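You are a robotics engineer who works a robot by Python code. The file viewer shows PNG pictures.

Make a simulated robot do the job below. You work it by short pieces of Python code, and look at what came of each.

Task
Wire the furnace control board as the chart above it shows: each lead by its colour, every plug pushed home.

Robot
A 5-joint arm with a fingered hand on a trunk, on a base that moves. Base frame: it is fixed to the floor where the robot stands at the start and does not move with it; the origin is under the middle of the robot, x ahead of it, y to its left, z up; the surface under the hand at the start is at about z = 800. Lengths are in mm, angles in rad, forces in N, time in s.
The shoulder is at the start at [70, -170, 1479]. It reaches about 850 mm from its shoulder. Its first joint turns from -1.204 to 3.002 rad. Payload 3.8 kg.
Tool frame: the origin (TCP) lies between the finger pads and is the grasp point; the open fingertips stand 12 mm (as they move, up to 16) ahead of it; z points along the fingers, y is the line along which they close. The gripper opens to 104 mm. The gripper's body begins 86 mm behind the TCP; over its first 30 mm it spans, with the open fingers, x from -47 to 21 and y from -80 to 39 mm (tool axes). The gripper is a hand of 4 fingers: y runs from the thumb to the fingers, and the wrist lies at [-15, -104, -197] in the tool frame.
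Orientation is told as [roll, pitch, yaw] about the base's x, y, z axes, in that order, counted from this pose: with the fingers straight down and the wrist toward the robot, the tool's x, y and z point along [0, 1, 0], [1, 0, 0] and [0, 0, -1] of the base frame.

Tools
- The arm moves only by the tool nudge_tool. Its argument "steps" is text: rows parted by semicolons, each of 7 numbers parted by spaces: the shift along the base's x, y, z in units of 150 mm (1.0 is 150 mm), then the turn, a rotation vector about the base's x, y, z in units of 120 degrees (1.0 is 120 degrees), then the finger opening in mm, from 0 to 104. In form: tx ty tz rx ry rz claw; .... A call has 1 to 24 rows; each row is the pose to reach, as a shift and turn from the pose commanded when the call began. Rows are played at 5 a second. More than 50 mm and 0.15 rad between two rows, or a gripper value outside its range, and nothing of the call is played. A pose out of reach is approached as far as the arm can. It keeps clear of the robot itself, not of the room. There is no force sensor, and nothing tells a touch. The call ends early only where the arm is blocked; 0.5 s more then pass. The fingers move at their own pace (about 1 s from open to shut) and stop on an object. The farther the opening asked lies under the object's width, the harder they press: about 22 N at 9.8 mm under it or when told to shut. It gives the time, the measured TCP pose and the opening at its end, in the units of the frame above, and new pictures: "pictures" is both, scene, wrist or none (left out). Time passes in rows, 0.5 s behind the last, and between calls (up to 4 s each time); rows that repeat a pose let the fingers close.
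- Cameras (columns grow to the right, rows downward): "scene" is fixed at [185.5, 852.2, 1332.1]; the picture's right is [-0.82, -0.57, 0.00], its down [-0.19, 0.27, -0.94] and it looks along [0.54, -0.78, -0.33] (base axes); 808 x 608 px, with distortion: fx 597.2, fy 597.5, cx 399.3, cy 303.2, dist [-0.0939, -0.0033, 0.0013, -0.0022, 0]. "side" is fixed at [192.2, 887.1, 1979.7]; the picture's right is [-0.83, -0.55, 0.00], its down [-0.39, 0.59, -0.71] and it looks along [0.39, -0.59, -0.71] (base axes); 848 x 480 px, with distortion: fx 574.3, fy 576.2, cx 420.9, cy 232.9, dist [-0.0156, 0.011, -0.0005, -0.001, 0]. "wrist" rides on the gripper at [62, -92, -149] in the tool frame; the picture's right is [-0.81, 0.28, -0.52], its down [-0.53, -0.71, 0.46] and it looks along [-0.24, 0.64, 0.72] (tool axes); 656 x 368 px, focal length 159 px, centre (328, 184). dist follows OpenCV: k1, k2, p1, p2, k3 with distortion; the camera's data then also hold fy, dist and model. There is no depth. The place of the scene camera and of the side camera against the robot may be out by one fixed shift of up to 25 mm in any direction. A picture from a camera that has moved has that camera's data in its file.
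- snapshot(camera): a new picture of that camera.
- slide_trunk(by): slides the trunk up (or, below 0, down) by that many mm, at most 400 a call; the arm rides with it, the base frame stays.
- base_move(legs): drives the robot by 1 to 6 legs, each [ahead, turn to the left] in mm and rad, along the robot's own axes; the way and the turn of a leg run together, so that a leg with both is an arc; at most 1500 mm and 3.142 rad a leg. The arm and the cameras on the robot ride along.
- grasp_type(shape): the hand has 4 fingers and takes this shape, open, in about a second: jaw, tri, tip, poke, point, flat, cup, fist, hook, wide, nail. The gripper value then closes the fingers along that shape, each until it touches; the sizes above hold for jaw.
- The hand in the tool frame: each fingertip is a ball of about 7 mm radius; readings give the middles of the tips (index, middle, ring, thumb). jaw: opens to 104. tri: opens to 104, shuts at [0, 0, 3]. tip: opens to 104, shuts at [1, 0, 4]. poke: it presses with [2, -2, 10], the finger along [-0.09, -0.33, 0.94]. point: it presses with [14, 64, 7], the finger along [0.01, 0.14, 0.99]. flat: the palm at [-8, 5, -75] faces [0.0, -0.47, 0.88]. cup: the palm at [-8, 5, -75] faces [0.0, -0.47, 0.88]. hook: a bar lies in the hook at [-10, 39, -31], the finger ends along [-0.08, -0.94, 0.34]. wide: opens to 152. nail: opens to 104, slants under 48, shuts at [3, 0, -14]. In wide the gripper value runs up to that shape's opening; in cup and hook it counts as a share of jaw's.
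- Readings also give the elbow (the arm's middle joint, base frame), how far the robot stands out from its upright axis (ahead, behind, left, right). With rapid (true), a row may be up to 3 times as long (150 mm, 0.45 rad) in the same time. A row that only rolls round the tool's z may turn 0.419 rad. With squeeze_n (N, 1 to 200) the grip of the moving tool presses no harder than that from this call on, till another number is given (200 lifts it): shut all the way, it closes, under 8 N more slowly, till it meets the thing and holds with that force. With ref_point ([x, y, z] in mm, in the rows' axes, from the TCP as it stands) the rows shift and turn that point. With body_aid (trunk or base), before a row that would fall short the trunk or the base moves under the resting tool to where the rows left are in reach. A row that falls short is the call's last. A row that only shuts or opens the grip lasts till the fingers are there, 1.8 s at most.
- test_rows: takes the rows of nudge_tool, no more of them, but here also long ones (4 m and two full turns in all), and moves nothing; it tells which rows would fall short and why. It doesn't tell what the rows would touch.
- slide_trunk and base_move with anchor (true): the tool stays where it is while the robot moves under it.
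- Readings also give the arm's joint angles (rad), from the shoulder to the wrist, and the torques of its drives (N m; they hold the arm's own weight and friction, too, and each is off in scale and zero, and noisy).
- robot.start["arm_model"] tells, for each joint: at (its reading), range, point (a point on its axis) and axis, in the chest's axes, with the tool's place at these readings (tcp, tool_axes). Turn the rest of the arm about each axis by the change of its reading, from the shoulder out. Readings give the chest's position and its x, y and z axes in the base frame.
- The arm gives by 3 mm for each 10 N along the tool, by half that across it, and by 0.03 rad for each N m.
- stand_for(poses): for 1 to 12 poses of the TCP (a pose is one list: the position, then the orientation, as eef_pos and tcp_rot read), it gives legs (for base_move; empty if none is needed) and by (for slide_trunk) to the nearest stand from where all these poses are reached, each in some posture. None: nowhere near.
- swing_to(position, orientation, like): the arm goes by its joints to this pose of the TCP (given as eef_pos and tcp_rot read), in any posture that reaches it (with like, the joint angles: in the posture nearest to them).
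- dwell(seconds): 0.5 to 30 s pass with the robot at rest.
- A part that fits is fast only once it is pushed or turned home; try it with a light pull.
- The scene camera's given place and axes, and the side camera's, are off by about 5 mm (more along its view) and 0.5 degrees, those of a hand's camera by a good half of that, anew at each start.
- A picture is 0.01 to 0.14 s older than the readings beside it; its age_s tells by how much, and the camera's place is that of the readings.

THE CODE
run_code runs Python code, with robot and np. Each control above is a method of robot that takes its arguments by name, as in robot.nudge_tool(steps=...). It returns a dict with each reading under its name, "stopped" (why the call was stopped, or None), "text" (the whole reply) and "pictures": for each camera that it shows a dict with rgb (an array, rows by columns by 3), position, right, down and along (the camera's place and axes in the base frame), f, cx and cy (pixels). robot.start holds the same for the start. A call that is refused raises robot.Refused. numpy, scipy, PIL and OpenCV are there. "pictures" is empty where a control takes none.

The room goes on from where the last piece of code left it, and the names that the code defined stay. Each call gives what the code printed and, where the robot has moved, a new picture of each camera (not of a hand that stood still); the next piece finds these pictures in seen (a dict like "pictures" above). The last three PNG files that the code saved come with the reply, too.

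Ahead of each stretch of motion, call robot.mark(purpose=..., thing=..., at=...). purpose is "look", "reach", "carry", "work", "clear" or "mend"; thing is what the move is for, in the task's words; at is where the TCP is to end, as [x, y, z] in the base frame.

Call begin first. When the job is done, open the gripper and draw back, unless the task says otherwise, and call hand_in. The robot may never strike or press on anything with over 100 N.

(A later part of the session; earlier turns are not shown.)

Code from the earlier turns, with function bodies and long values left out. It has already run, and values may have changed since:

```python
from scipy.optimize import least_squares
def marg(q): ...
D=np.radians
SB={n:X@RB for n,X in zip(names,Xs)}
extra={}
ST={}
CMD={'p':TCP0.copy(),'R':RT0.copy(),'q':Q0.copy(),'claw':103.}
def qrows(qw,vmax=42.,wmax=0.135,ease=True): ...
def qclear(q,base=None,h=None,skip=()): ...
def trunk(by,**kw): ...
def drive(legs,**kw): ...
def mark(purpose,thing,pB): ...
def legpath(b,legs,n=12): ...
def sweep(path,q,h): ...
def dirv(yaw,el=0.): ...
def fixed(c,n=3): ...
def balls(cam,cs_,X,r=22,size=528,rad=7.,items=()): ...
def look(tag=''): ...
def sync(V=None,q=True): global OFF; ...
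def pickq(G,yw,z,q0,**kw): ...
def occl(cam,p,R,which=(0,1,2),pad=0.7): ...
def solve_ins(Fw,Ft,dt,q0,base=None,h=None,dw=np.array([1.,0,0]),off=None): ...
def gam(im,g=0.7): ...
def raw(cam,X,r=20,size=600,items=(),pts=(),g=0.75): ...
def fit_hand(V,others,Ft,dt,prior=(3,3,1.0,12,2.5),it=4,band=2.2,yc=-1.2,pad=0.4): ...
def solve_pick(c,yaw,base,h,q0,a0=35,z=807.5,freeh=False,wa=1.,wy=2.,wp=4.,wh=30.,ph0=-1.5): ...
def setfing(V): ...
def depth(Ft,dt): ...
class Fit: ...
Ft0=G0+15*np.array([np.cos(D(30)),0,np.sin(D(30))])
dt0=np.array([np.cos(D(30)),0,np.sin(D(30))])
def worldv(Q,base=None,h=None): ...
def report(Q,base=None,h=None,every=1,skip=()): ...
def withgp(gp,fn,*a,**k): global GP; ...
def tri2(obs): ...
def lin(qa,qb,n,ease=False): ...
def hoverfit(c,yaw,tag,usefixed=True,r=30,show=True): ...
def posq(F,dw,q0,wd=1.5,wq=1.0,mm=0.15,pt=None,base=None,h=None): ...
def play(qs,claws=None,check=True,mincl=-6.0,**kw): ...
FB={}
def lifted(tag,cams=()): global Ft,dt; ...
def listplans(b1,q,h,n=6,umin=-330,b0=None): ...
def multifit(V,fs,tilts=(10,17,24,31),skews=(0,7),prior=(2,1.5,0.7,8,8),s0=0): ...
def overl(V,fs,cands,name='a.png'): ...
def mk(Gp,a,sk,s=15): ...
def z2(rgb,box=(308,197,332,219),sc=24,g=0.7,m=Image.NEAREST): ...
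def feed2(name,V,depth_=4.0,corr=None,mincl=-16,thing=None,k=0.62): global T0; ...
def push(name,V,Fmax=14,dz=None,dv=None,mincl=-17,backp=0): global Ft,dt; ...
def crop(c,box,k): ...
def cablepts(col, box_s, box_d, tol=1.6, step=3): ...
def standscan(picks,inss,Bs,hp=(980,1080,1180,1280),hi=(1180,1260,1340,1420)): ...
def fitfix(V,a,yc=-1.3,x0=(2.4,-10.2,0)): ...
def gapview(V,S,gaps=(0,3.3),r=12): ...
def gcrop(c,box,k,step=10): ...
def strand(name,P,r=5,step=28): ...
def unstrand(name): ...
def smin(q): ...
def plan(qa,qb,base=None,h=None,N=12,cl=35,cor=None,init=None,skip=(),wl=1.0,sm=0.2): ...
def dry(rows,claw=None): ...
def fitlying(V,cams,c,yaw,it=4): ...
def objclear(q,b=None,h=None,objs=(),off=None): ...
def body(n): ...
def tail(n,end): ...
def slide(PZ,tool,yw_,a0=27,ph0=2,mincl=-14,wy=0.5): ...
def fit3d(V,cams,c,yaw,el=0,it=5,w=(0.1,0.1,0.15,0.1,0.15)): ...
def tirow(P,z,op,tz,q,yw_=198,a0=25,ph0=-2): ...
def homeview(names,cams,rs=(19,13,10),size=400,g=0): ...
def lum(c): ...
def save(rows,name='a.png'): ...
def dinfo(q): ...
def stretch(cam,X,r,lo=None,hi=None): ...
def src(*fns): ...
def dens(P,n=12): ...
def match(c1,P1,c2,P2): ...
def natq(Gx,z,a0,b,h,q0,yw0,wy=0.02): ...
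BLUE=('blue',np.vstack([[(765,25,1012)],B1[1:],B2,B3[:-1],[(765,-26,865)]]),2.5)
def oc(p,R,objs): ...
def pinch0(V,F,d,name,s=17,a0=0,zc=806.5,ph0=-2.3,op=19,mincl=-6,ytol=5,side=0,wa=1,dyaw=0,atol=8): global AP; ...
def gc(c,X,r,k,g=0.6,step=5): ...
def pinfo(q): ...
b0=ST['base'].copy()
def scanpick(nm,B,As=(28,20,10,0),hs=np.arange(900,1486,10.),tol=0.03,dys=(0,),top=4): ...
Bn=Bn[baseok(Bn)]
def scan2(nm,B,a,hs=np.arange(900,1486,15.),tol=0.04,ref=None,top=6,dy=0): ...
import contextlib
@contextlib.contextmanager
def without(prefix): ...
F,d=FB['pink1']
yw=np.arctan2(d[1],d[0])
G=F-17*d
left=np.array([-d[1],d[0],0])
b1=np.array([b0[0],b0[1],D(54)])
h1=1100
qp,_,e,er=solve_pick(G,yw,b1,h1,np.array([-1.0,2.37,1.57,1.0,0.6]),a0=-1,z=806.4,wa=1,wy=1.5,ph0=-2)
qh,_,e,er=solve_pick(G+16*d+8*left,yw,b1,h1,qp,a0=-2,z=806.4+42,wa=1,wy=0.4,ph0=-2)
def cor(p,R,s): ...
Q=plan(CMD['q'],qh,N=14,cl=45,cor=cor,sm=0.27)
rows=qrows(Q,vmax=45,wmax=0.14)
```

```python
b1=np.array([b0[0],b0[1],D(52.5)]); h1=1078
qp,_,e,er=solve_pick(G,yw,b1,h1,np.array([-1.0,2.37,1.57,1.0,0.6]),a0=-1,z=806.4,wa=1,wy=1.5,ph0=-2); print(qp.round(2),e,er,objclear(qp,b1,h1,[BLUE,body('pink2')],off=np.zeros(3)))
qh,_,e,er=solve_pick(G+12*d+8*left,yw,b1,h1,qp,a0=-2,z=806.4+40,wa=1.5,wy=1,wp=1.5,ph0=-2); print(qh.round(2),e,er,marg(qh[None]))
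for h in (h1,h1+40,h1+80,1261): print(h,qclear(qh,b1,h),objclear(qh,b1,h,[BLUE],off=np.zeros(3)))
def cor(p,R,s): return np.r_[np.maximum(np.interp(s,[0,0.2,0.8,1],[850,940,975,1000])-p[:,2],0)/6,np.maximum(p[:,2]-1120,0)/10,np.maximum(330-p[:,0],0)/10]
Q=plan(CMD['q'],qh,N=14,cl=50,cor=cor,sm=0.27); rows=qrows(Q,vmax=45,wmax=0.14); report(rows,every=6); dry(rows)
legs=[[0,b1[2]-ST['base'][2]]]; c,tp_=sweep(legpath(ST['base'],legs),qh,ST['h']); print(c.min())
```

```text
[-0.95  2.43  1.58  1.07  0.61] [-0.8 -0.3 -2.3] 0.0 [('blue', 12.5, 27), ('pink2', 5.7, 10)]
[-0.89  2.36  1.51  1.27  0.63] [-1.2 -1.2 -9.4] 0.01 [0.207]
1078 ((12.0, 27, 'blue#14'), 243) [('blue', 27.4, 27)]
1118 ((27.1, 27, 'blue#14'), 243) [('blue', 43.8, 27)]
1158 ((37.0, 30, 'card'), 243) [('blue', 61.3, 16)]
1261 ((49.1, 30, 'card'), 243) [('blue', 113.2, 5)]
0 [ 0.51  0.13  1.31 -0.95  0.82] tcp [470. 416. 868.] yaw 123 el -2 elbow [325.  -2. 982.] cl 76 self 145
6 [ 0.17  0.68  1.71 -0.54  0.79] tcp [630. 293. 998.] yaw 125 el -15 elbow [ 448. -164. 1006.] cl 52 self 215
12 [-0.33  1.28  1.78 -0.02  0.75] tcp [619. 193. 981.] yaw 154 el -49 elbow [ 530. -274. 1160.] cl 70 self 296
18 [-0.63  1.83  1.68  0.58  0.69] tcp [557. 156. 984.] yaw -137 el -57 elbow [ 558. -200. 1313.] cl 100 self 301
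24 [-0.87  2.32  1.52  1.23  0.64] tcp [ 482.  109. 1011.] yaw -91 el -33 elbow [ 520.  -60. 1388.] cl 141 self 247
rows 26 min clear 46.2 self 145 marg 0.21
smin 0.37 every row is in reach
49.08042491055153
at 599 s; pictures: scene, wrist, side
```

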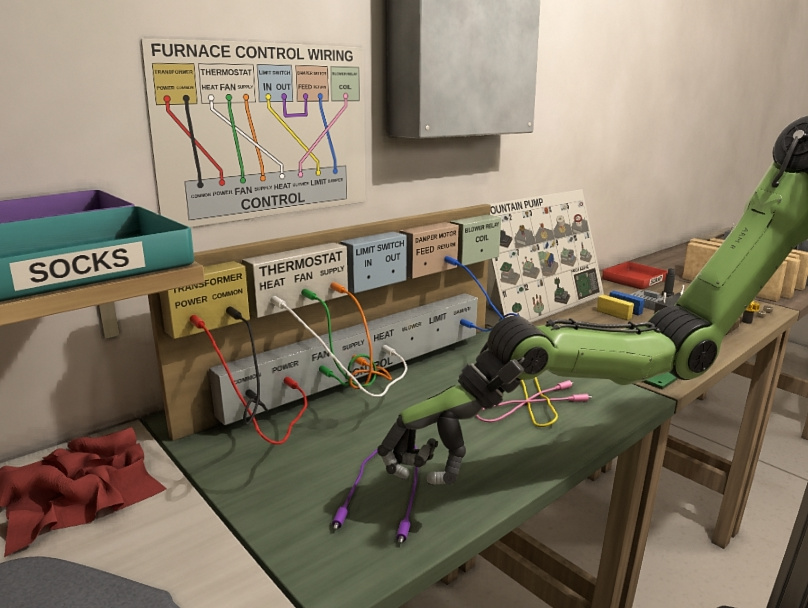

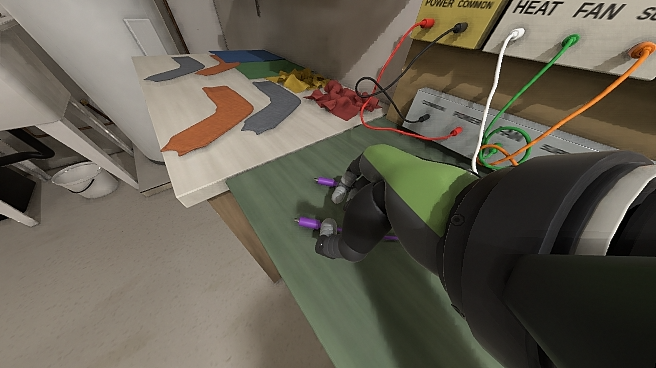

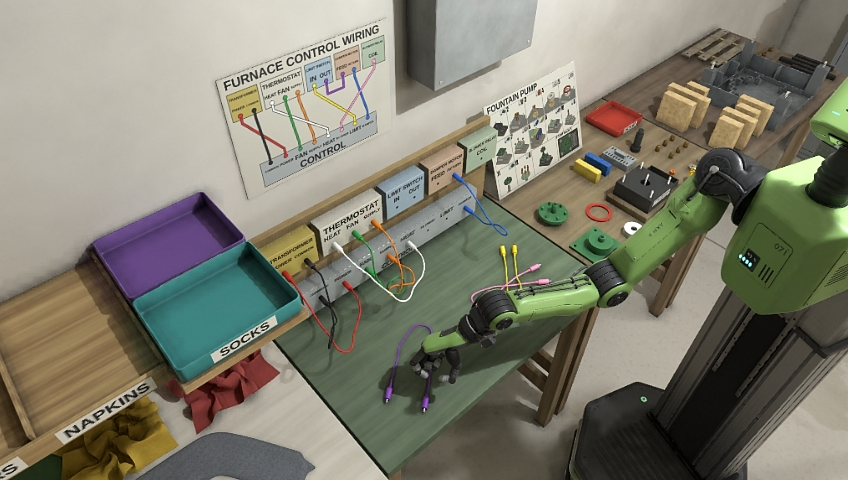

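```python
mark('reach','pink lead: first plug',G)
play(rows,21,mincl=20); drive(legs)
b=ST['base'].copy(); best=None
for h in range(1050,1121,5):
    q,_,e,er=solve_pick(G,yw,b,h,qp,a0=-1.5,z=806.4,wa=1,wy=1.5,ph0=-2); c=np.linalg.norm((e-[-1.5,0,-2])*[1,1,1.5])+max(0.09-marg(q),0)*100
    if best is None or c<best[0]: best=(c,h,q,e)
print(best); h1=best[1]; qp=best[2]
cs=[qclear(ST['q'],b,h)[0] for h in np.linspace(h1,ST['h'],6)]; print(cs, worldv(ST['q'][None],b,h1)[0].round())
assert min(c[0] for c in cs)>3
trunk(h1-ST['h'])
V,F,d=hoverfit(F-13.75*d,yw,'hover pink1')
```

```text
t 604.7 stop None | tcp [ 479.4  105.9 1012.3] meas-cmd [ 2.5  0.4 -1.3] [ 0.004 -0.002  0.   ] open 20.5 | base [  40.5 -181.9   71.7] h 1260.2 | q [-0.897  2.358  1.501  1.276  0.625] dq [-0.008 -0.    -0.011  0.002 -0.006]
t 606.3 stop None | tcp [ 549.4  -54.5 1012.7] meas-cmd [ 1.6  0.4 -0.9] [ 0.001 -0.004 -0.   ] open 20.5 | base [  40.8 -181.6   52.3] h 1260.2 | q [-0.895  2.356  1.503  1.276  0.627] dq [-0.006 -0.002 -0.009  0.002 -0.004]
(np.float64(0.20615528128088317), 1080, array([-0.952,  2.435,  1.588,  1.053,  0.599]), array([-1.6,  0.1, -1.9]))
[(14.8, 27, 'blue#14'), (27.3, 27, 'blue#14'), (33.2, 30, 'card'), (33.2, 30, 'card'), (33.3, 30, 'card'), (44.5, 30, 'card')] [[550. -56. 832.]]
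t 608.9 stop None | tcp [549.3 -56.4 833.1] meas-cmd [ 3.3 -1.8 -2.2] [ 0.    -0.004 -0.001] open 20.5 | base [  39.1 -181.7   52.4] h 1081.8 | q [-0.895  2.356  1.503  1.276  0.627] dq [-0.006 -0.002 -0.009  0.002 -0.004]
view 0 holes rms 0.00 dx [0. 0. 0. 0. 0. 0.] tcp [549.  -55.  833.1] vs reading [-0.3  1.4 -0. ]
plug front [540.9 -57.2 805.5] yaw -100.0 moved [0.2 2.8 0.2]
at 609 s; pictures: scene, wrist, side, a.png
```

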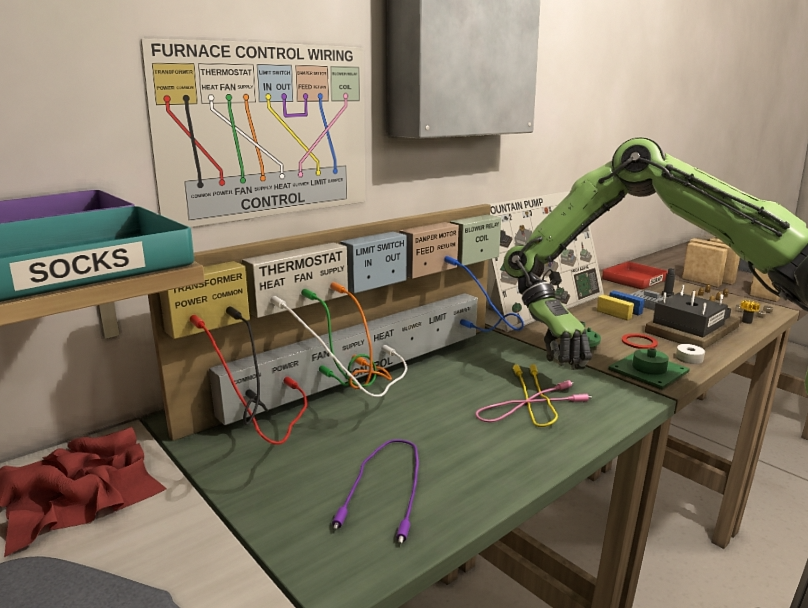

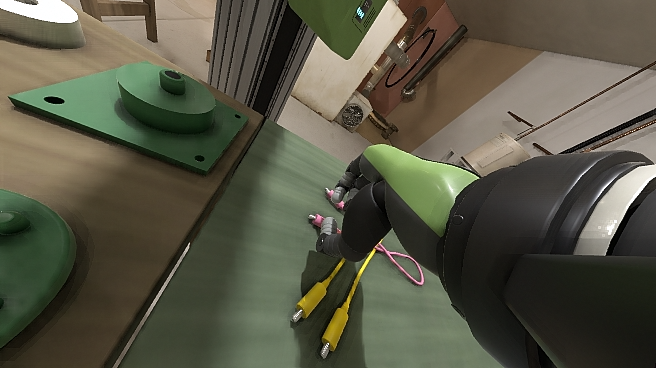

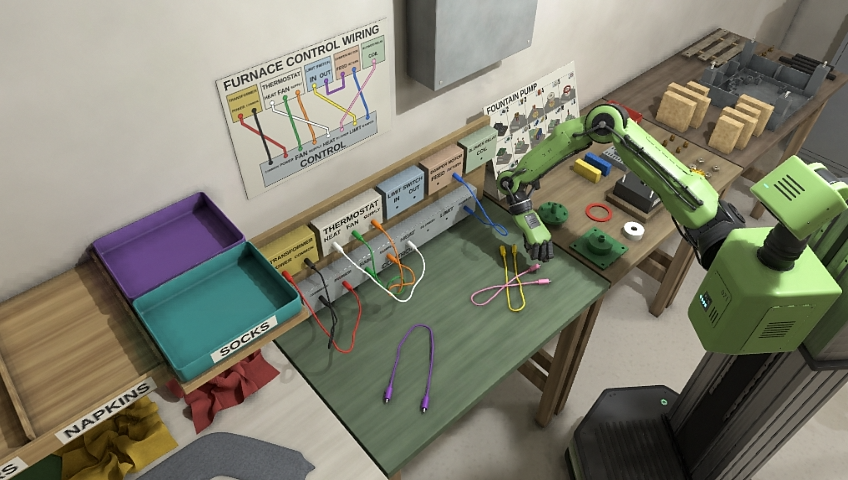

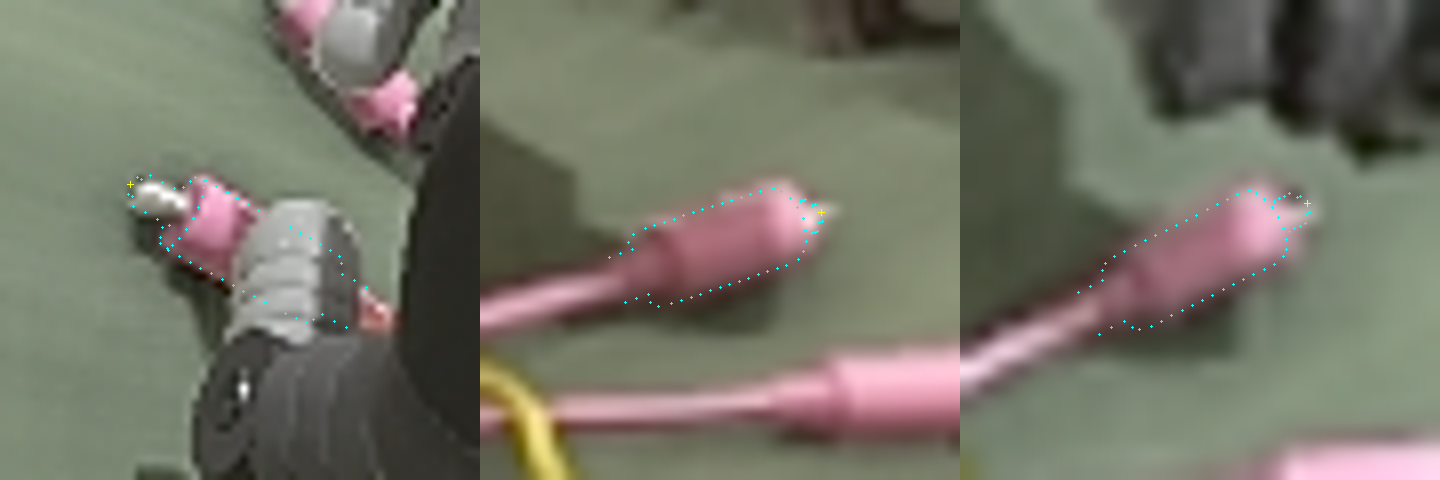

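```python
def plugoff(V,names,it=4):
    x=np.zeros(3); c=V['cam']
    for i in range(it):
        f_=[Fit(c,FB[n][0]-x,FB[n][1],excl=occl(c,V['tp'],V['tR'])) for n in names]
        s=least_squares(lambda x:np.r_[np.concatenate([f.res(FB[n][0]-x,FB[n][1]) for f,n in zip(f_,names)]),x*0.3],x+1e-3,loss='soft_l1',max_nfev=25); x=s.x
    print('hand is off by',x.round(1),'sd',(2*np.sqrt(np.diag(np.linalg.inv(s.jac.T@s.jac)))).round(1)); return x
x=plugoff(V,['yellow1','yellow2','pink1'])
save([[raw(V['cam'],FB[n][0]-12*FB[n][1],r=36,size=480,items=[(FB[n][0]-x,FB[n][1])]) for n in ('yellow1','yellow2','pink1')]])
fs=[fixed('scene',4),fixed('side',4)]; T=V['tp']+ST['tips']@V['tR'].T
save([[gam(balls(c,T[[0,3]],T[[0,3]].mean(0),r=r_,size=480),0.7) for c,r_ in zip(fs,(24,18))]],'b.png')
```

```text
hand is off by [ 1.4 -4.4  0. ] sd [0.  0.1 0.2]
at 609 s; pictures: a.png, b.png
```

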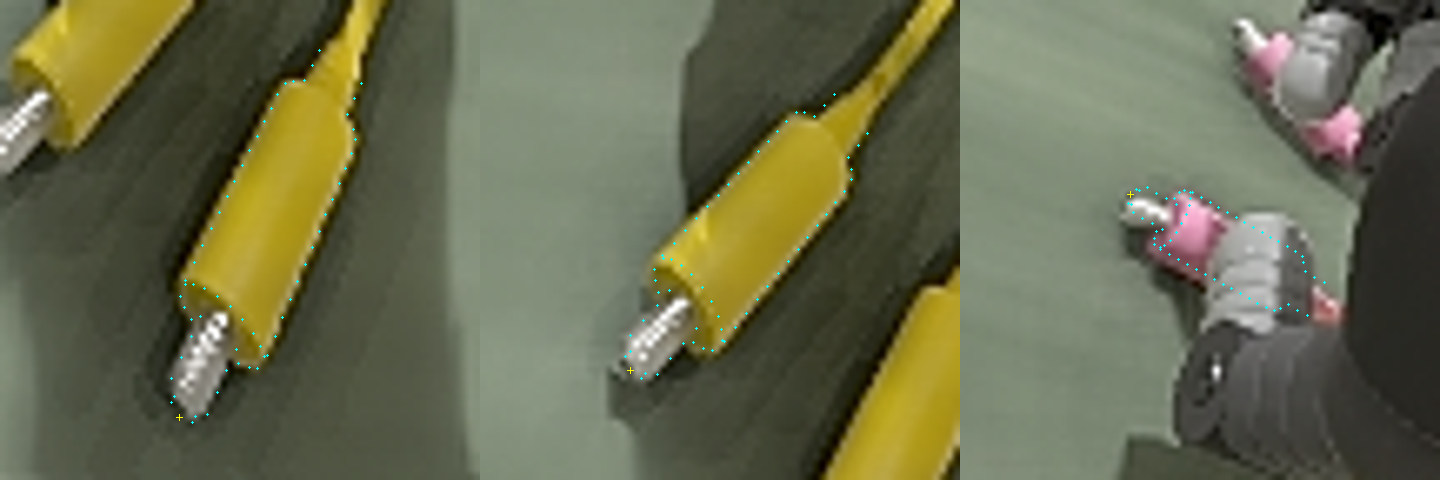

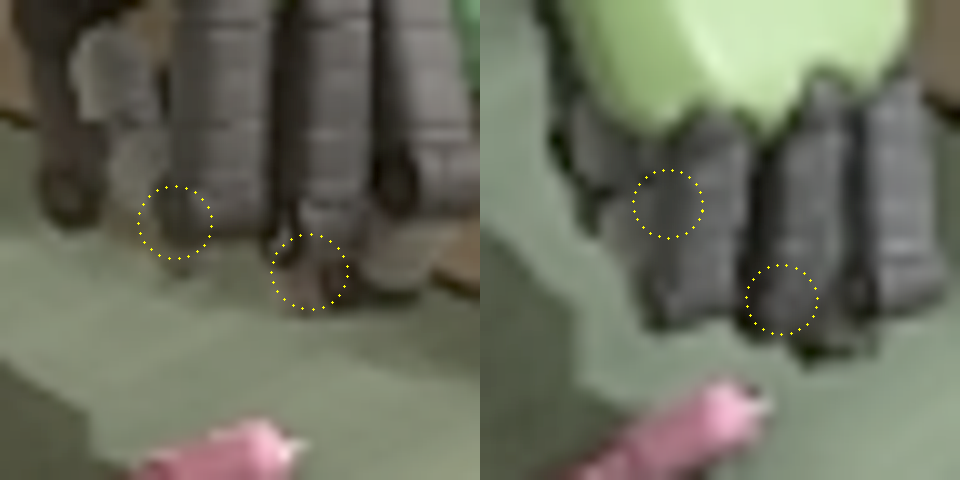

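```python
F,d=fitlying(V,[V['cam']],F-13.75*d,yw); d=dirv(D(-100.5),0)
G=pinch0(V,F,d,'pink lead: first plug',s=17,a0=-1.5,zc=806.3,ph0=-2,op=21,mincl=-16,side=0.3)
q=CMD['q']; ql,e,er=pickq(G+d*8,yw,806.3+24,q,a0=-1.5,wa=1.5,wy=1,wp=1.5,ph0=-2); print(e)
mark('carry','pink lead: first plug to CONTROL BLOWER',SB['C_BLOWER']-[38,0,9])
play(lin(q,ql,3),squeeze_n=5,mincl=-16)
V=lifted('lifted pink1',cams=())
```

```text
front [541.  -57.9 805.5] yaw 262.1
pick [-0.96  2.45  1.58  1.05  0.59] [-1.6  0.7 -1.4] 0.01 ((-6.9, 27, 'blue#12'), 237)
t 610.4 stop None | tcp [543.  -38.8 792.6] meas-cmd [-0.4  1.4  1.6] [0.004 0.    0.002] open 20.9 | base [  39.3 -183.1   52.4] h 1080.9 | q [-0.955  2.447  1.581  1.056  0.586] dq [ 0.005  0.     0.001  0.003 -0.001]
tips z [806.9 808.3]
t 611.5 stop None | tcp [542.2 -38.5 792. ] meas-cmd [-1.3  1.2  1.4] [0.002 0.002 0.003] open 11.8 | base [  39.4 -182.7   52.4] h 1080.6 | q [-0.955  2.447  1.585  1.056  0.588] dq [0.005 0.    0.005 0.003 0.001]
tips [[2.8, 10.8, -15.2], [3.1, -12.7, -15.9]]
[-1.2 -0.8 -5.8]
t 612.8 stop None | tcp [540.5 -47.1 815.5] meas-cmd [-0.9 -0.4  0.9] [0.002 0.    0.004] open 9.1 | base [  40.4 -182.6   52.4] h 1079.6 | q [-0.911  2.4    1.562  1.164  0.623] dq [-0.001  0.001 -0.001  0.002 -0.003]
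view 0 holes rms 0.00 dx [0. 0. 0. 0. 0. 0.] tcp [540.9 -45.8 816.5] vs reading [0.4 1.3 1. ]
in hand: moved [  5.3  -5.   -1.3 -11.6  -8.4] sd [0.9 2.  1.4 2.3 1.6] | s=-15 pt [  6.1  -2.3 -15.7] tilt -13.0 skew -8.2
pinch at s=-17.4, plug axis 0.1 mm beyond the tips
at 613 s; pictures: scene, wrist, side, a.png
```

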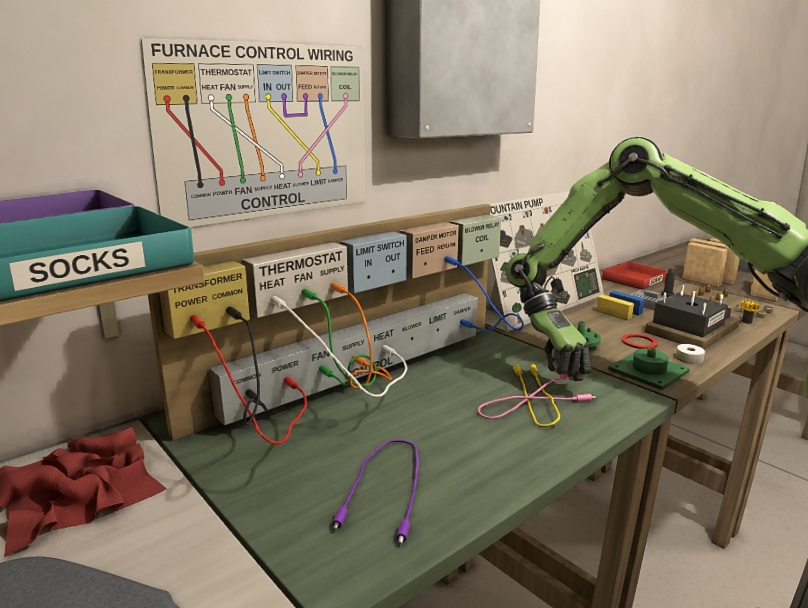

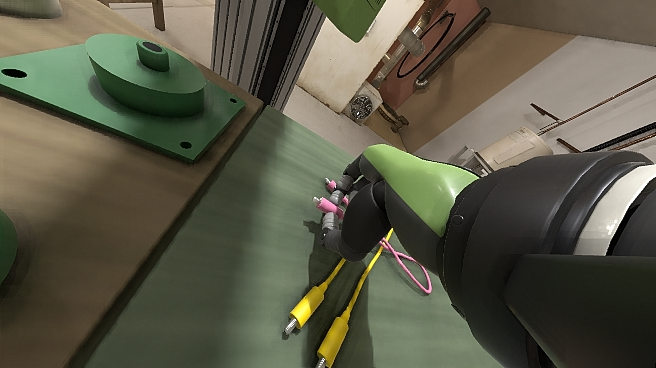

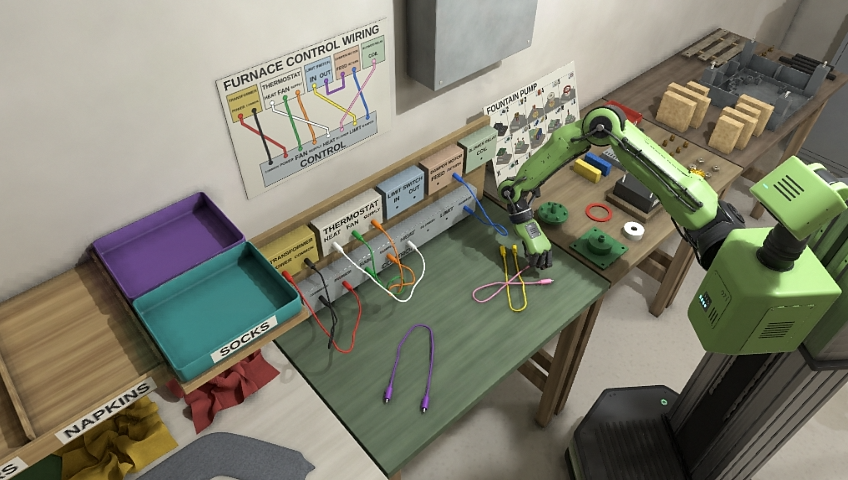

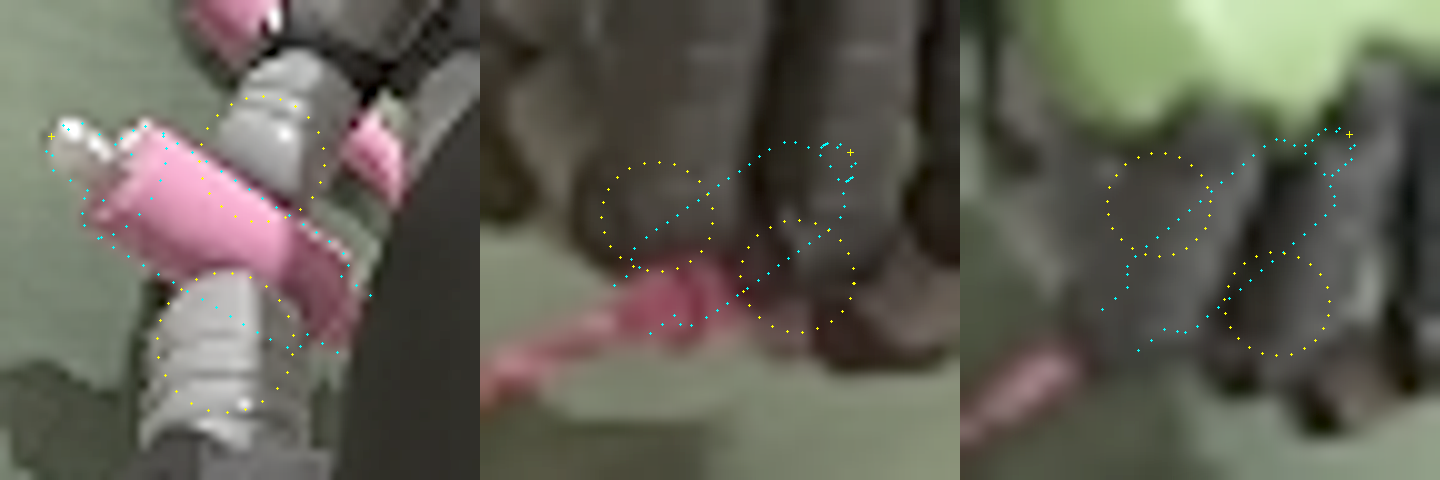

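```python
sync(V); Ft,dt=mk([5.5,-1.8,-15],-11,-4)
q=CMD['q']; ql2,e,er=pickq(G+d*12,yw,806.3+42,q,a0=-1.5,wa=1.5,wy=1,wp=1.5,ph0=-2); print(ql2.round(2),e,qclear(ql2))
b2=np.array([ST['base'][0],ST['base'][1],D(69)]); h2=1260
print([qclear(ql2,None,h)[0] for h in (1080,1120,1160,1200,1260)]); legs=[[0,b2[2]-ST['base'][2]]]; print(sweep(legpath(ST['base'],legs),ql2,h2)[0].min())
qd=posq(np.array([430,400,1315.]),dirv(D(100),D(72)),np.array([0.85,0.15,1.9,-1.3,1.6]),wd=30,wq=3,base=b2,h=h2); print(qd.round(2),qclear(qd,b2,h2))
def cor(p,R,s):
    el=(R@dt)[:,2]
    return np.r_[np.maximum(np.interp(s,[0,0.3,0.7,1],[1000,1000,1060,1280])-p[:,2],0)/8,np.maximum(p[:,0]-600,0)/10,np.maximum(np.interp(s,[0,0.2,0.6,1],[-0.1,0.1,0.35,0.8])-el,0)*14]
best=None
for init in (None,[[-0.7,2.0,1.6,0.6,1.9],[-0.3,1.3,1.8,-0.2,2.4],[0.2,0.6,1.9,-0.9,2.0]]):
    Q=plan(ql2,qd,base=b2,h=h2,N=14,cl=50,cor=cor,sm=0.27,init=init); rows=qrows(Q,vmax=42,wmax=0.135)
    p,R,*_=worldv(rows,b2,h2); dd=R@dt
    for i in range(0,len(rows),3): print(i,rows[i].round(2),p[i].round(),'yaw %.0f el %.0f'%(np.degrees(np.arctan2(dd[i,1],dd[i,0])),np.degrees(np.arcsin(dd[i,2]))))
    report(rows,b2,h2,every=1000); print('smin %.2f'%min(smin(q) for q in rows))
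    if init is None: rowsA=rows
rowsB=rows
```

```text
[-0.88  2.38  1.55  1.24  0.64] [-0.8 -1.1 -8.5] ((8.0, 27, 'blue#14'), 240)
[(8.1, 27, 'blue#14'), (24.8, 27, 'blue#14'), (46.3, 30, 'card'), (46.3, 30, 'card'), (57.2, 30, 'card')]
57.19822365367682
[ 1.05  0.04  1.81 -1.74  1.36] ((241.7, 0, 'shelf'), 182)
0 [-0.85  2.33  1.57  1.2   0.69] [ 484.   87. 1012.] yaw -84 el 8
3 [-0.71  2.08  1.66  0.99  0.89] [ 493.   97. 1014.] yaw -106 el 4
6 [-0.57  1.82  1.75  0.77  1.08] [ 494.  118. 1018.] yaw -126 el 2
9 [-0.42  1.56  1.83  0.54  1.23] [ 497.  153. 1033.] yaw -143 el 5
12 [-0.25  1.28  1.9   0.26  1.33] [ 506.  197. 1063.] yaw -158 el 12
15 [-0.06  1.    1.97 -0.05  1.38] [ 519.  242. 1105.] yaw -169 el 22
18 [ 0.18  0.7   2.02 -0.42  1.4 ] [ 531.  289. 1154.] yaw -176 el 39
21 [ 0.47  0.4   2.01 -0.88  1.39] [ 525.  341. 1204.] yaw 178 el 59
24 [ 0.79  0.18  1.93 -1.36  1.38] [ 486.  389. 1250.] yaw 150 el 75
27 [ 1.05  0.04  1.81 -1.74  1.36] [ 429.  406. 1289.] yaw 100 el 72
0 [-0.85  2.33  1.57  1.2   0.69] tcp [ 484.   87. 1012.] yaw -95 el -31 elbow [ 524.  -84. 1391.] cl 127 self 245
rows 28 min clear 46.5 self 163 marg 0.24
smin 0.37
0 [-0.85  2.33  1.57  1.2   0.69] [ 484.   87. 1012.] yaw -84 el 8
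3 [-0.71  2.08  1.66  0.99  0.9 ] [ 493.   97. 1014.] yaw -106 el 4
6 [-0.57  1.82  1.75  0.77  1.09] [ 494.  118. 1019.] yaw -126 el 3
9 [-0.42  1.56  1.83  0.54  1.24] [ 496.  153. 1034.] yaw -143 el 5
12 [-0.25  1.29  1.9   0.26  1.34] [ 506.  197. 1065.] yaw -157 el 12
15 [-0.06  1.    1.97 -0.05  1.38] [ 520.  243. 1108.] yaw -169 el 22
18 [ 0.18  0.7   2.02 -0.43  1.4 ] [ 532.  288. 1157.] yaw -176 el 38
21 [ 0.48  0.41  2.01 -0.88  1.39] [ 526.  340. 1206.] yaw 178 el 59
24 [ 0.79  0.18  1.93 -1.36  1.38] [ 487.  388. 1251.] yaw 151 el 75
27 [ 1.05  0.04  1.81 -1.74  1.36] [ 429.  406. 1289.] yaw 100 el 72
0 [-0.85  2.33  1.57  1.2   0.69] tcp [ 484.   87. 1012.] yaw -95 el -31 elbow [ 524.  -84. 1391.] cl 127 self 245
rows 28 min clear 48.0 self 164 marg 0.24
smin 0.37
at 613 s; pictures: none, as the robot has not moved
```

```python
play(lin(CMD['q'],ql2,2),0,squeeze_n=17,mincl=-16)
trunk(h2-ST['h']); drive([[0,b2[2]-ST['base'][2]]])
qd=posq(np.array([425,375,1320.]),dirv(D(105),D(75)),qd,wd=30,wq=3,base=ST['base'],h=ST['h'])
def cor(p,R,s):
    el=(R@dt)[:,2]
    return np.r_[np.maximum(np.interp(s,[0,0.3,0.7,1],[1000,1030,1150,1290])-p[:,2],0)/8,np.maximum(p[:,0]-530,0)/10,np.maximum(np.interp(s,[0,0.2,0.6,1],[-0.1,0.1,0.35,0.8])-el,0)*14]
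Q=plan(CMD['q'],qd,N=14,cl=50,cor=cor,sm=0.27); rows=qrows(Q,vmax=38,wmax=0.135); report(rows,every=5); dry(rows)
play(rows,0,squeeze_n=17,mincl=20)
V=look('dangle pink'); fs=[fixed('scene',4),fixed('side',4)]
save([[gcrop(fs[0],(340,250,660,560),3,20),gcrop(fs[1],(360,170,640,480),3,20)]],'b.png')
```

```text
t 614.3 stop None | tcp [539.3 -49.3 833. ] meas-cmd [-0.4 -0.4  1.8] [ 0.002  0.001 -0.   ] open 7.3 | base [  40.1 -180.9   52.4] h 1079.4 | q [-0.876  2.379  1.552  1.236  0.648] dq [ 0.006  0.     0.006 -0.001  0.004]
t 617.2 stop None | tcp [ 539.   -48.6 1012.6] meas-cmd [-0.2  1.1  0.1] [-0.001 -0.001  0.   ] open 6.5 | base [  39.5 -181.7   52.4] h 1260.7 | q [-0.881  2.379  1.552  1.23   0.646] dq [ 0.001  0.     0.006 -0.007  0.002]
t 619.1 stop None | tcp [ 479.    88.4 1014.1] meas-cmd [-1.6 -1.6  0.2] [ 0.001 -0.001 -0.001] open 6.5 | base [  40.2 -180.4   69.1] h 1262.0 | q [-0.88   2.381  1.552  1.23   0.646] dq [ 0.002  0.002  0.006 -0.007  0.002]
0 [-0.85  2.33  1.57  1.19  0.69] tcp [ 483.   91. 1014.] yaw -95 el -31 elbow [ 523.  -80. 1393.] cl 130 self 245
5 [-0.62  1.92  1.73  0.83  1.03] tcp [ 489.  113. 1017.] yaw -138 el -34 elbow [ 554. -204. 1339.] cl 126 self 292
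10 [-0.38  1.49  1.88  0.43  1.28] tcp [ 491.  170. 1043.] yaw -178 el -21 elbow [ 545. -280. 1225.] cl 110 self 271
15 [-0.08  1.03  2.01 -0.09  1.39] tcp [ 509.  242. 1109.] yaw 153 el 4 elbow [ 501. -264. 1085.] cl 128 self 247
20 [ 0.34  0.53  2.09 -0.77  1.41] tcp [ 520.  311. 1193.] yaw 129 el 33 elbow [ 428. -120.  996.] cl 55 self 182
25 [ 0.85  0.14  2.   -1.55  1.38] tcp [ 460.  375. 1271.] yaw 104 el 38 elbow [ 364.   61. 1061.] cl 188 self 166
rows 28 min clear 50.5 self 163 marg 0.23
smin 0.34 would fall short: row 16 (row 16: the arm can't take that pose from this posture; short by 34.0 mm and 0.209 rad; another posture of the arm reaches t
t 626.4 stop None | tcp [ 421.3  383.5 1293.2] meas-cmd [-2.3  2.4 -2. ] [-0.001 -0.     0.005] open 6.7 | base [  39.5 -181.5   69.1] h 1263.4 | q [ 0.99   0.051  1.944 -1.77   1.374] dq [-0.004 -0.005 -0.005  0.006 -0.002]
view 0 holes rms 0.00 dx [0. 0. 0. 0. 0. 0.] tcp [ 420.2  383.9 1291.9] vs reading [-1.   0.4 -1.3]
at 632 s; pictures: scene, wrist, side, b.png
```

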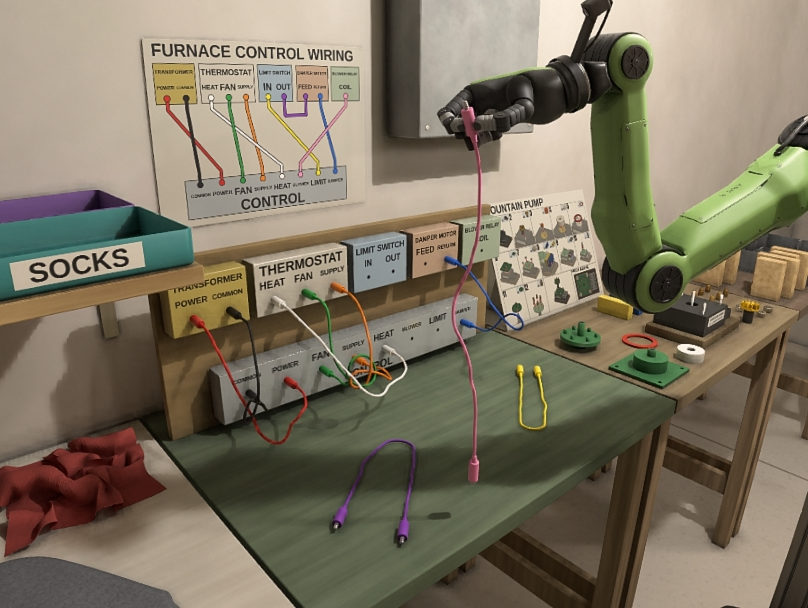

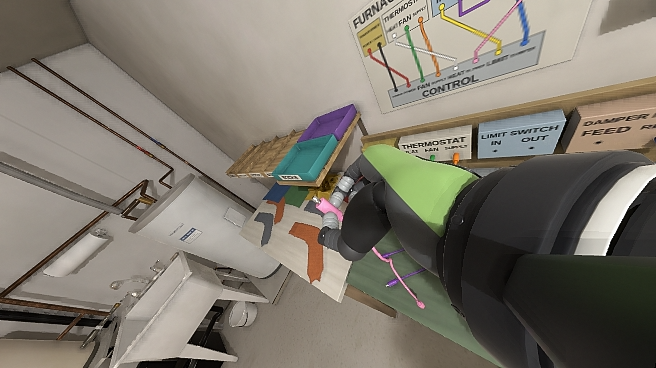

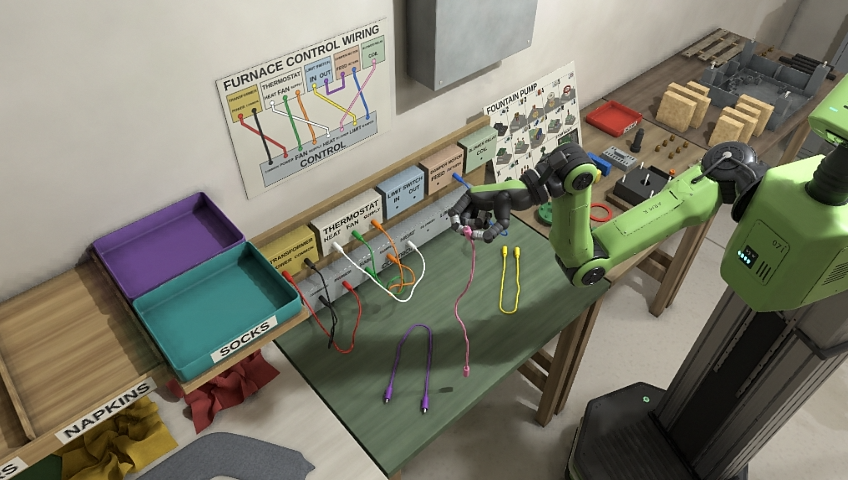

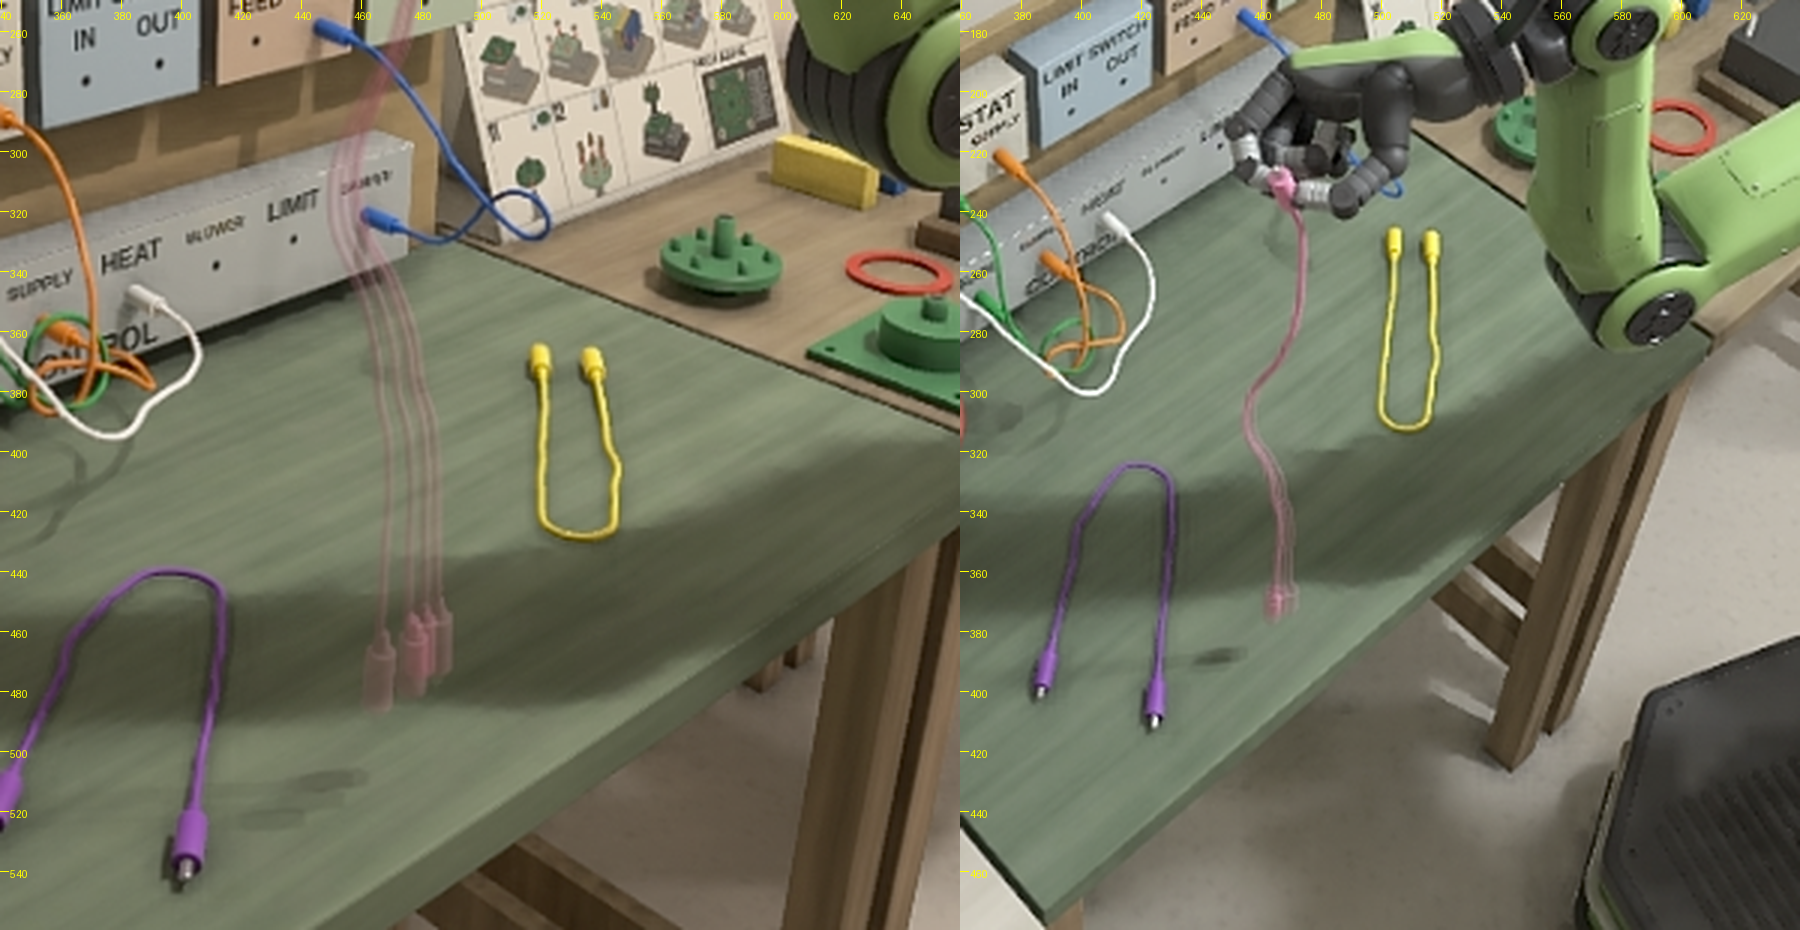

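```python
print(tri2([(fs[0],np.array([478.,468])),(fs[1],np.array([466.,370]))]))
setfing(V); Ft,dt=fit_hand(V,fs,Ft,dt,prior=(2,1.5,1.5,10,5)); print(depth(Ft,dt),ST['tips'][[0,3]].tolist())
T=V['tp']+ST['tips'][[0,3]]@V['tR'].T
save([[raw(c,T.mean(0),r=r_,size=500,items=[(V['tp']+V['tR']@Ft,V['tR']@dt)],pts=list(T),g=0.6) for c,r_ in zip([V['cam']]+fs,(30,26,20))]])
sync(V); GT=ST['tips'][[0,3]].mean(0)
q=CMD['q']; W=[q]
for tgt,yw_,el_ in (((462,335,1262),100,76),((500,300,1185),95,72),((560,250,1070),90,62),((615,200,940),86,50)):
    q=posq(np.array(tgt,float),dirv(D(yw_),D(el_)),q,wd=30,wq=3); W.append(q); print(q.round(2),qclear(q),pinfo(q))
for tgt,a_ in (((640,150,858),31),((648,158,825),31),((650,170,811),31),((650,178,806.8),31)):
    q,e,er=withgp(GT,pickq,np.array(tgt,float),D(85),tgt[2],q,a0=a_,wa=2,wy=0.02,ph0=-2); W.append(q); print(q.round(2),e,er,qclear(q,skip=('table',)),pinfo(q))
print(solve_ins(SB['C_BLOWER'],Ft0,dt0,np.array([0.6,0.5,1.0,-1.3,2.4])))
```

```text
(array([408.962, 352.114, 870.493]), [2.3, 1.3])
in hand: moved [ 0.7  0.3 -0.9 -0.   2.6] sd [0.1 0.1 0.1 0.5 0.3] | s=-15 pt [  6.2  -2.8 -14.9] tilt -11.0 skew -1.4
pinch at s=-16.0, plug axis 0.0 mm beyond the tips [[5.4, 8.9, -14.5], [5.1, -11.3, -14.9]]
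[ 0.77  0.19  2.1  -1.67  1.46] ((170.7, 38, 'table'), 164) (array([ 462.,  335., 1262.]), 'yaw 100 el 76 roll -1')
[ 0.55  0.33  2.15 -1.58  1.56] ((116.0, 38, 'items'), 163) (array([ 500.,  300., 1185.]), 'yaw 95 el 72 roll -2')
[ 0.28  0.53  2.08 -1.44  1.7 ] ((43.9, 38, 'items'), 181) (array([ 560.,  250., 1070.]), 'yaw 90 el 62 roll -4')
[ 0.09  0.62  1.85 -1.24  1.74] ((36.3, 38, 'items'), 205) (array([615., 200., 940.]), 'yaw 86 el 50 roll -3')
[ 0.02  0.64  1.7  -1.12  1.68] [31.  -1.1 -2. ] 0.0 ((15.8, 27, 'blue#14'), 213) (array([639., 162., 869.]), 'yaw 88 el 42 roll -4')
[ 0.04  0.6   1.55 -0.97  1.61] [31.   1.9 -2. ] 0.0 ((14.9, 28, 'blue#13'), 205) (array([646., 170., 836.]), 'yaw 91 el 42 roll -4')
[ 0.08  0.57  1.47 -0.9   1.55] [31.   3.8 -2. ] 0.0 ((14.4, 29, 'blue#14'), 200) (array([648., 182., 822.]), 'yaw 93 el 42 roll -4')
[ 0.11  0.55  1.43 -0.87  1.52] [31.   4.6 -2. ] 0.0 ((16.1, 29, 'blue#14'), 199) (array([648., 190., 817.]), 'yaw 93 el 42 roll -4')
(array([ 0.691,  0.608,  0.809, -1.471,  2.673]), 27.3, 0.0)
at 632 s; pictures: a.png
```

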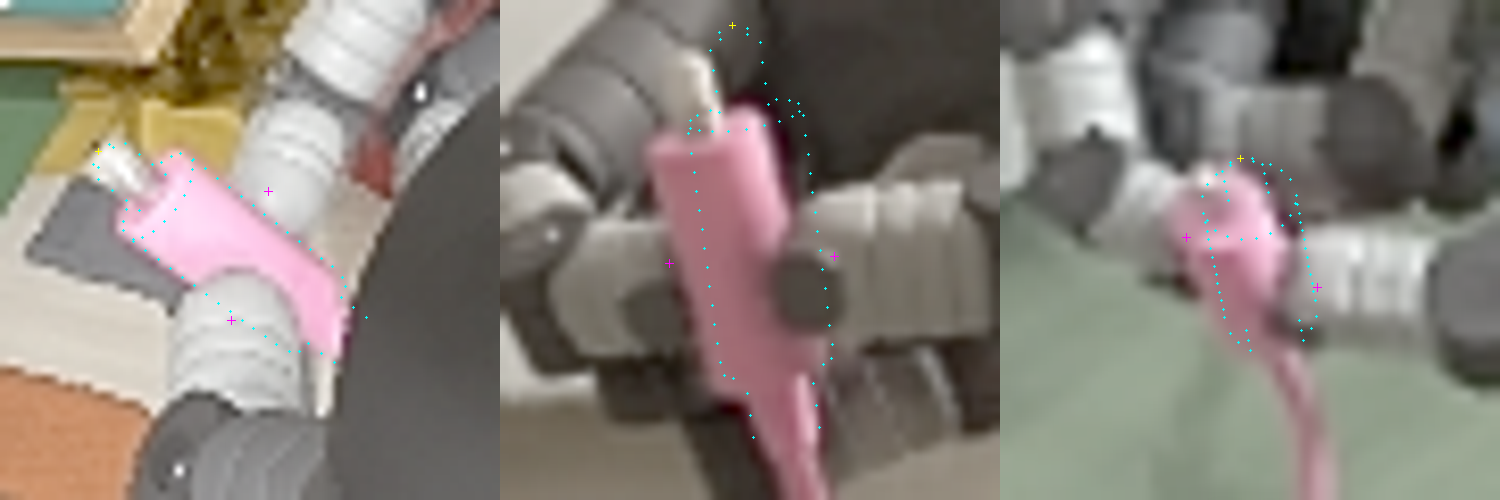

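```python
q=CMD['q']; W=[q]
for tgt,yw_,el_ in (((462,360,1275),100,76),((490,330,1200),95,72),((555,262,1075),90,62),((612,195,945),86,50)):
    q=posq(np.array(tgt,float),dirv(D(yw_),D(el_)),q,wd=30,wq=3); W.append(q)
L=[]
for tgt,a_ in (((634,152,862),31),((641,153,829),31),((643,158,819),31),((644,164,812.5),31.5),((645,170,808.8),32),((645,175,807.0),32)):
    q,e,er=withgp(GT,pickq,np.array(tgt,float),D(85),tgt[2],q,a0=a_,wa=2,wy=0.02,ph0=-2); L.append(q)
rows=list(qrows(W+L[:2],vmax=34,wmax=0.12)); report(np.array(rows),every=100)
play(rows,0,squeeze_n=17,mincl=5)
V=look('above level pink'); fs=[fixed('scene',4),fixed('side',4)]; setfing(V)
Ft,dt=fit_hand(V,fs,Ft,dt,prior=(2,1.5,1.5,10,5)); print(depth(Ft,dt),ST['tips'][[0,3]].tolist())
T=V['tp']+ST['tips'][[0,3]]@V['tR'].T; print(T.round(1))
save([[raw(c,T.mean(0),r=r_,size=500,items=[(V['tp']+V['tR']@Ft,V['tR']@dt)],pts=list(T),g=0.6) for c,r_ in zip([V['cam']]+fs,(30,26,20))]])
```

```text
0 [ 0.94  0.08  1.96 -1.72  1.39] tcp [ 437.  379. 1281.] yaw 101 el 34 elbow [ 353.   86. 1089.] cl 216 self 172
rows 19 min clear 13.7 self 162 marg 0.29
t 638.0 stop None | tcp [644.1 152.8 815.9] meas-cmd [-0.4 -2.4  1.6] [ 0.001  0.001 -0.001] open 6.3 | base [  39.4 -181.8   69.1] h 1263.4 | q [ 0.007  0.613  1.611 -0.993  1.635] dq [-0.006  0.003  0.011 -0.005  0.005]
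view 2 holes rms 0.02 dx [-0.268 -0.037 -0.677  0.     0.001 -0.   ] tcp [642.3 153.7 815.3] vs reading [-1.8  0.9 -0.6]
in hand: moved [-0.3 -0.3 -0.4 -3.7 -5.7] sd [0.3 0.4 0.3 1.3 1. ] | s=-15 pt [  5.8  -3.1 -15.1] tilt -14.8 skew -7.1
pinch at s=-17.3, plug axis -0.4 mm beyond the tips [[4.7, 9.4, -13.9], [2.9, -12.5, -14.3]]
[[651.  150.1 829.9]
 [629.1 149.5 828.6]]
at 642 s; pictures: scene, wrist, side, a.png
```

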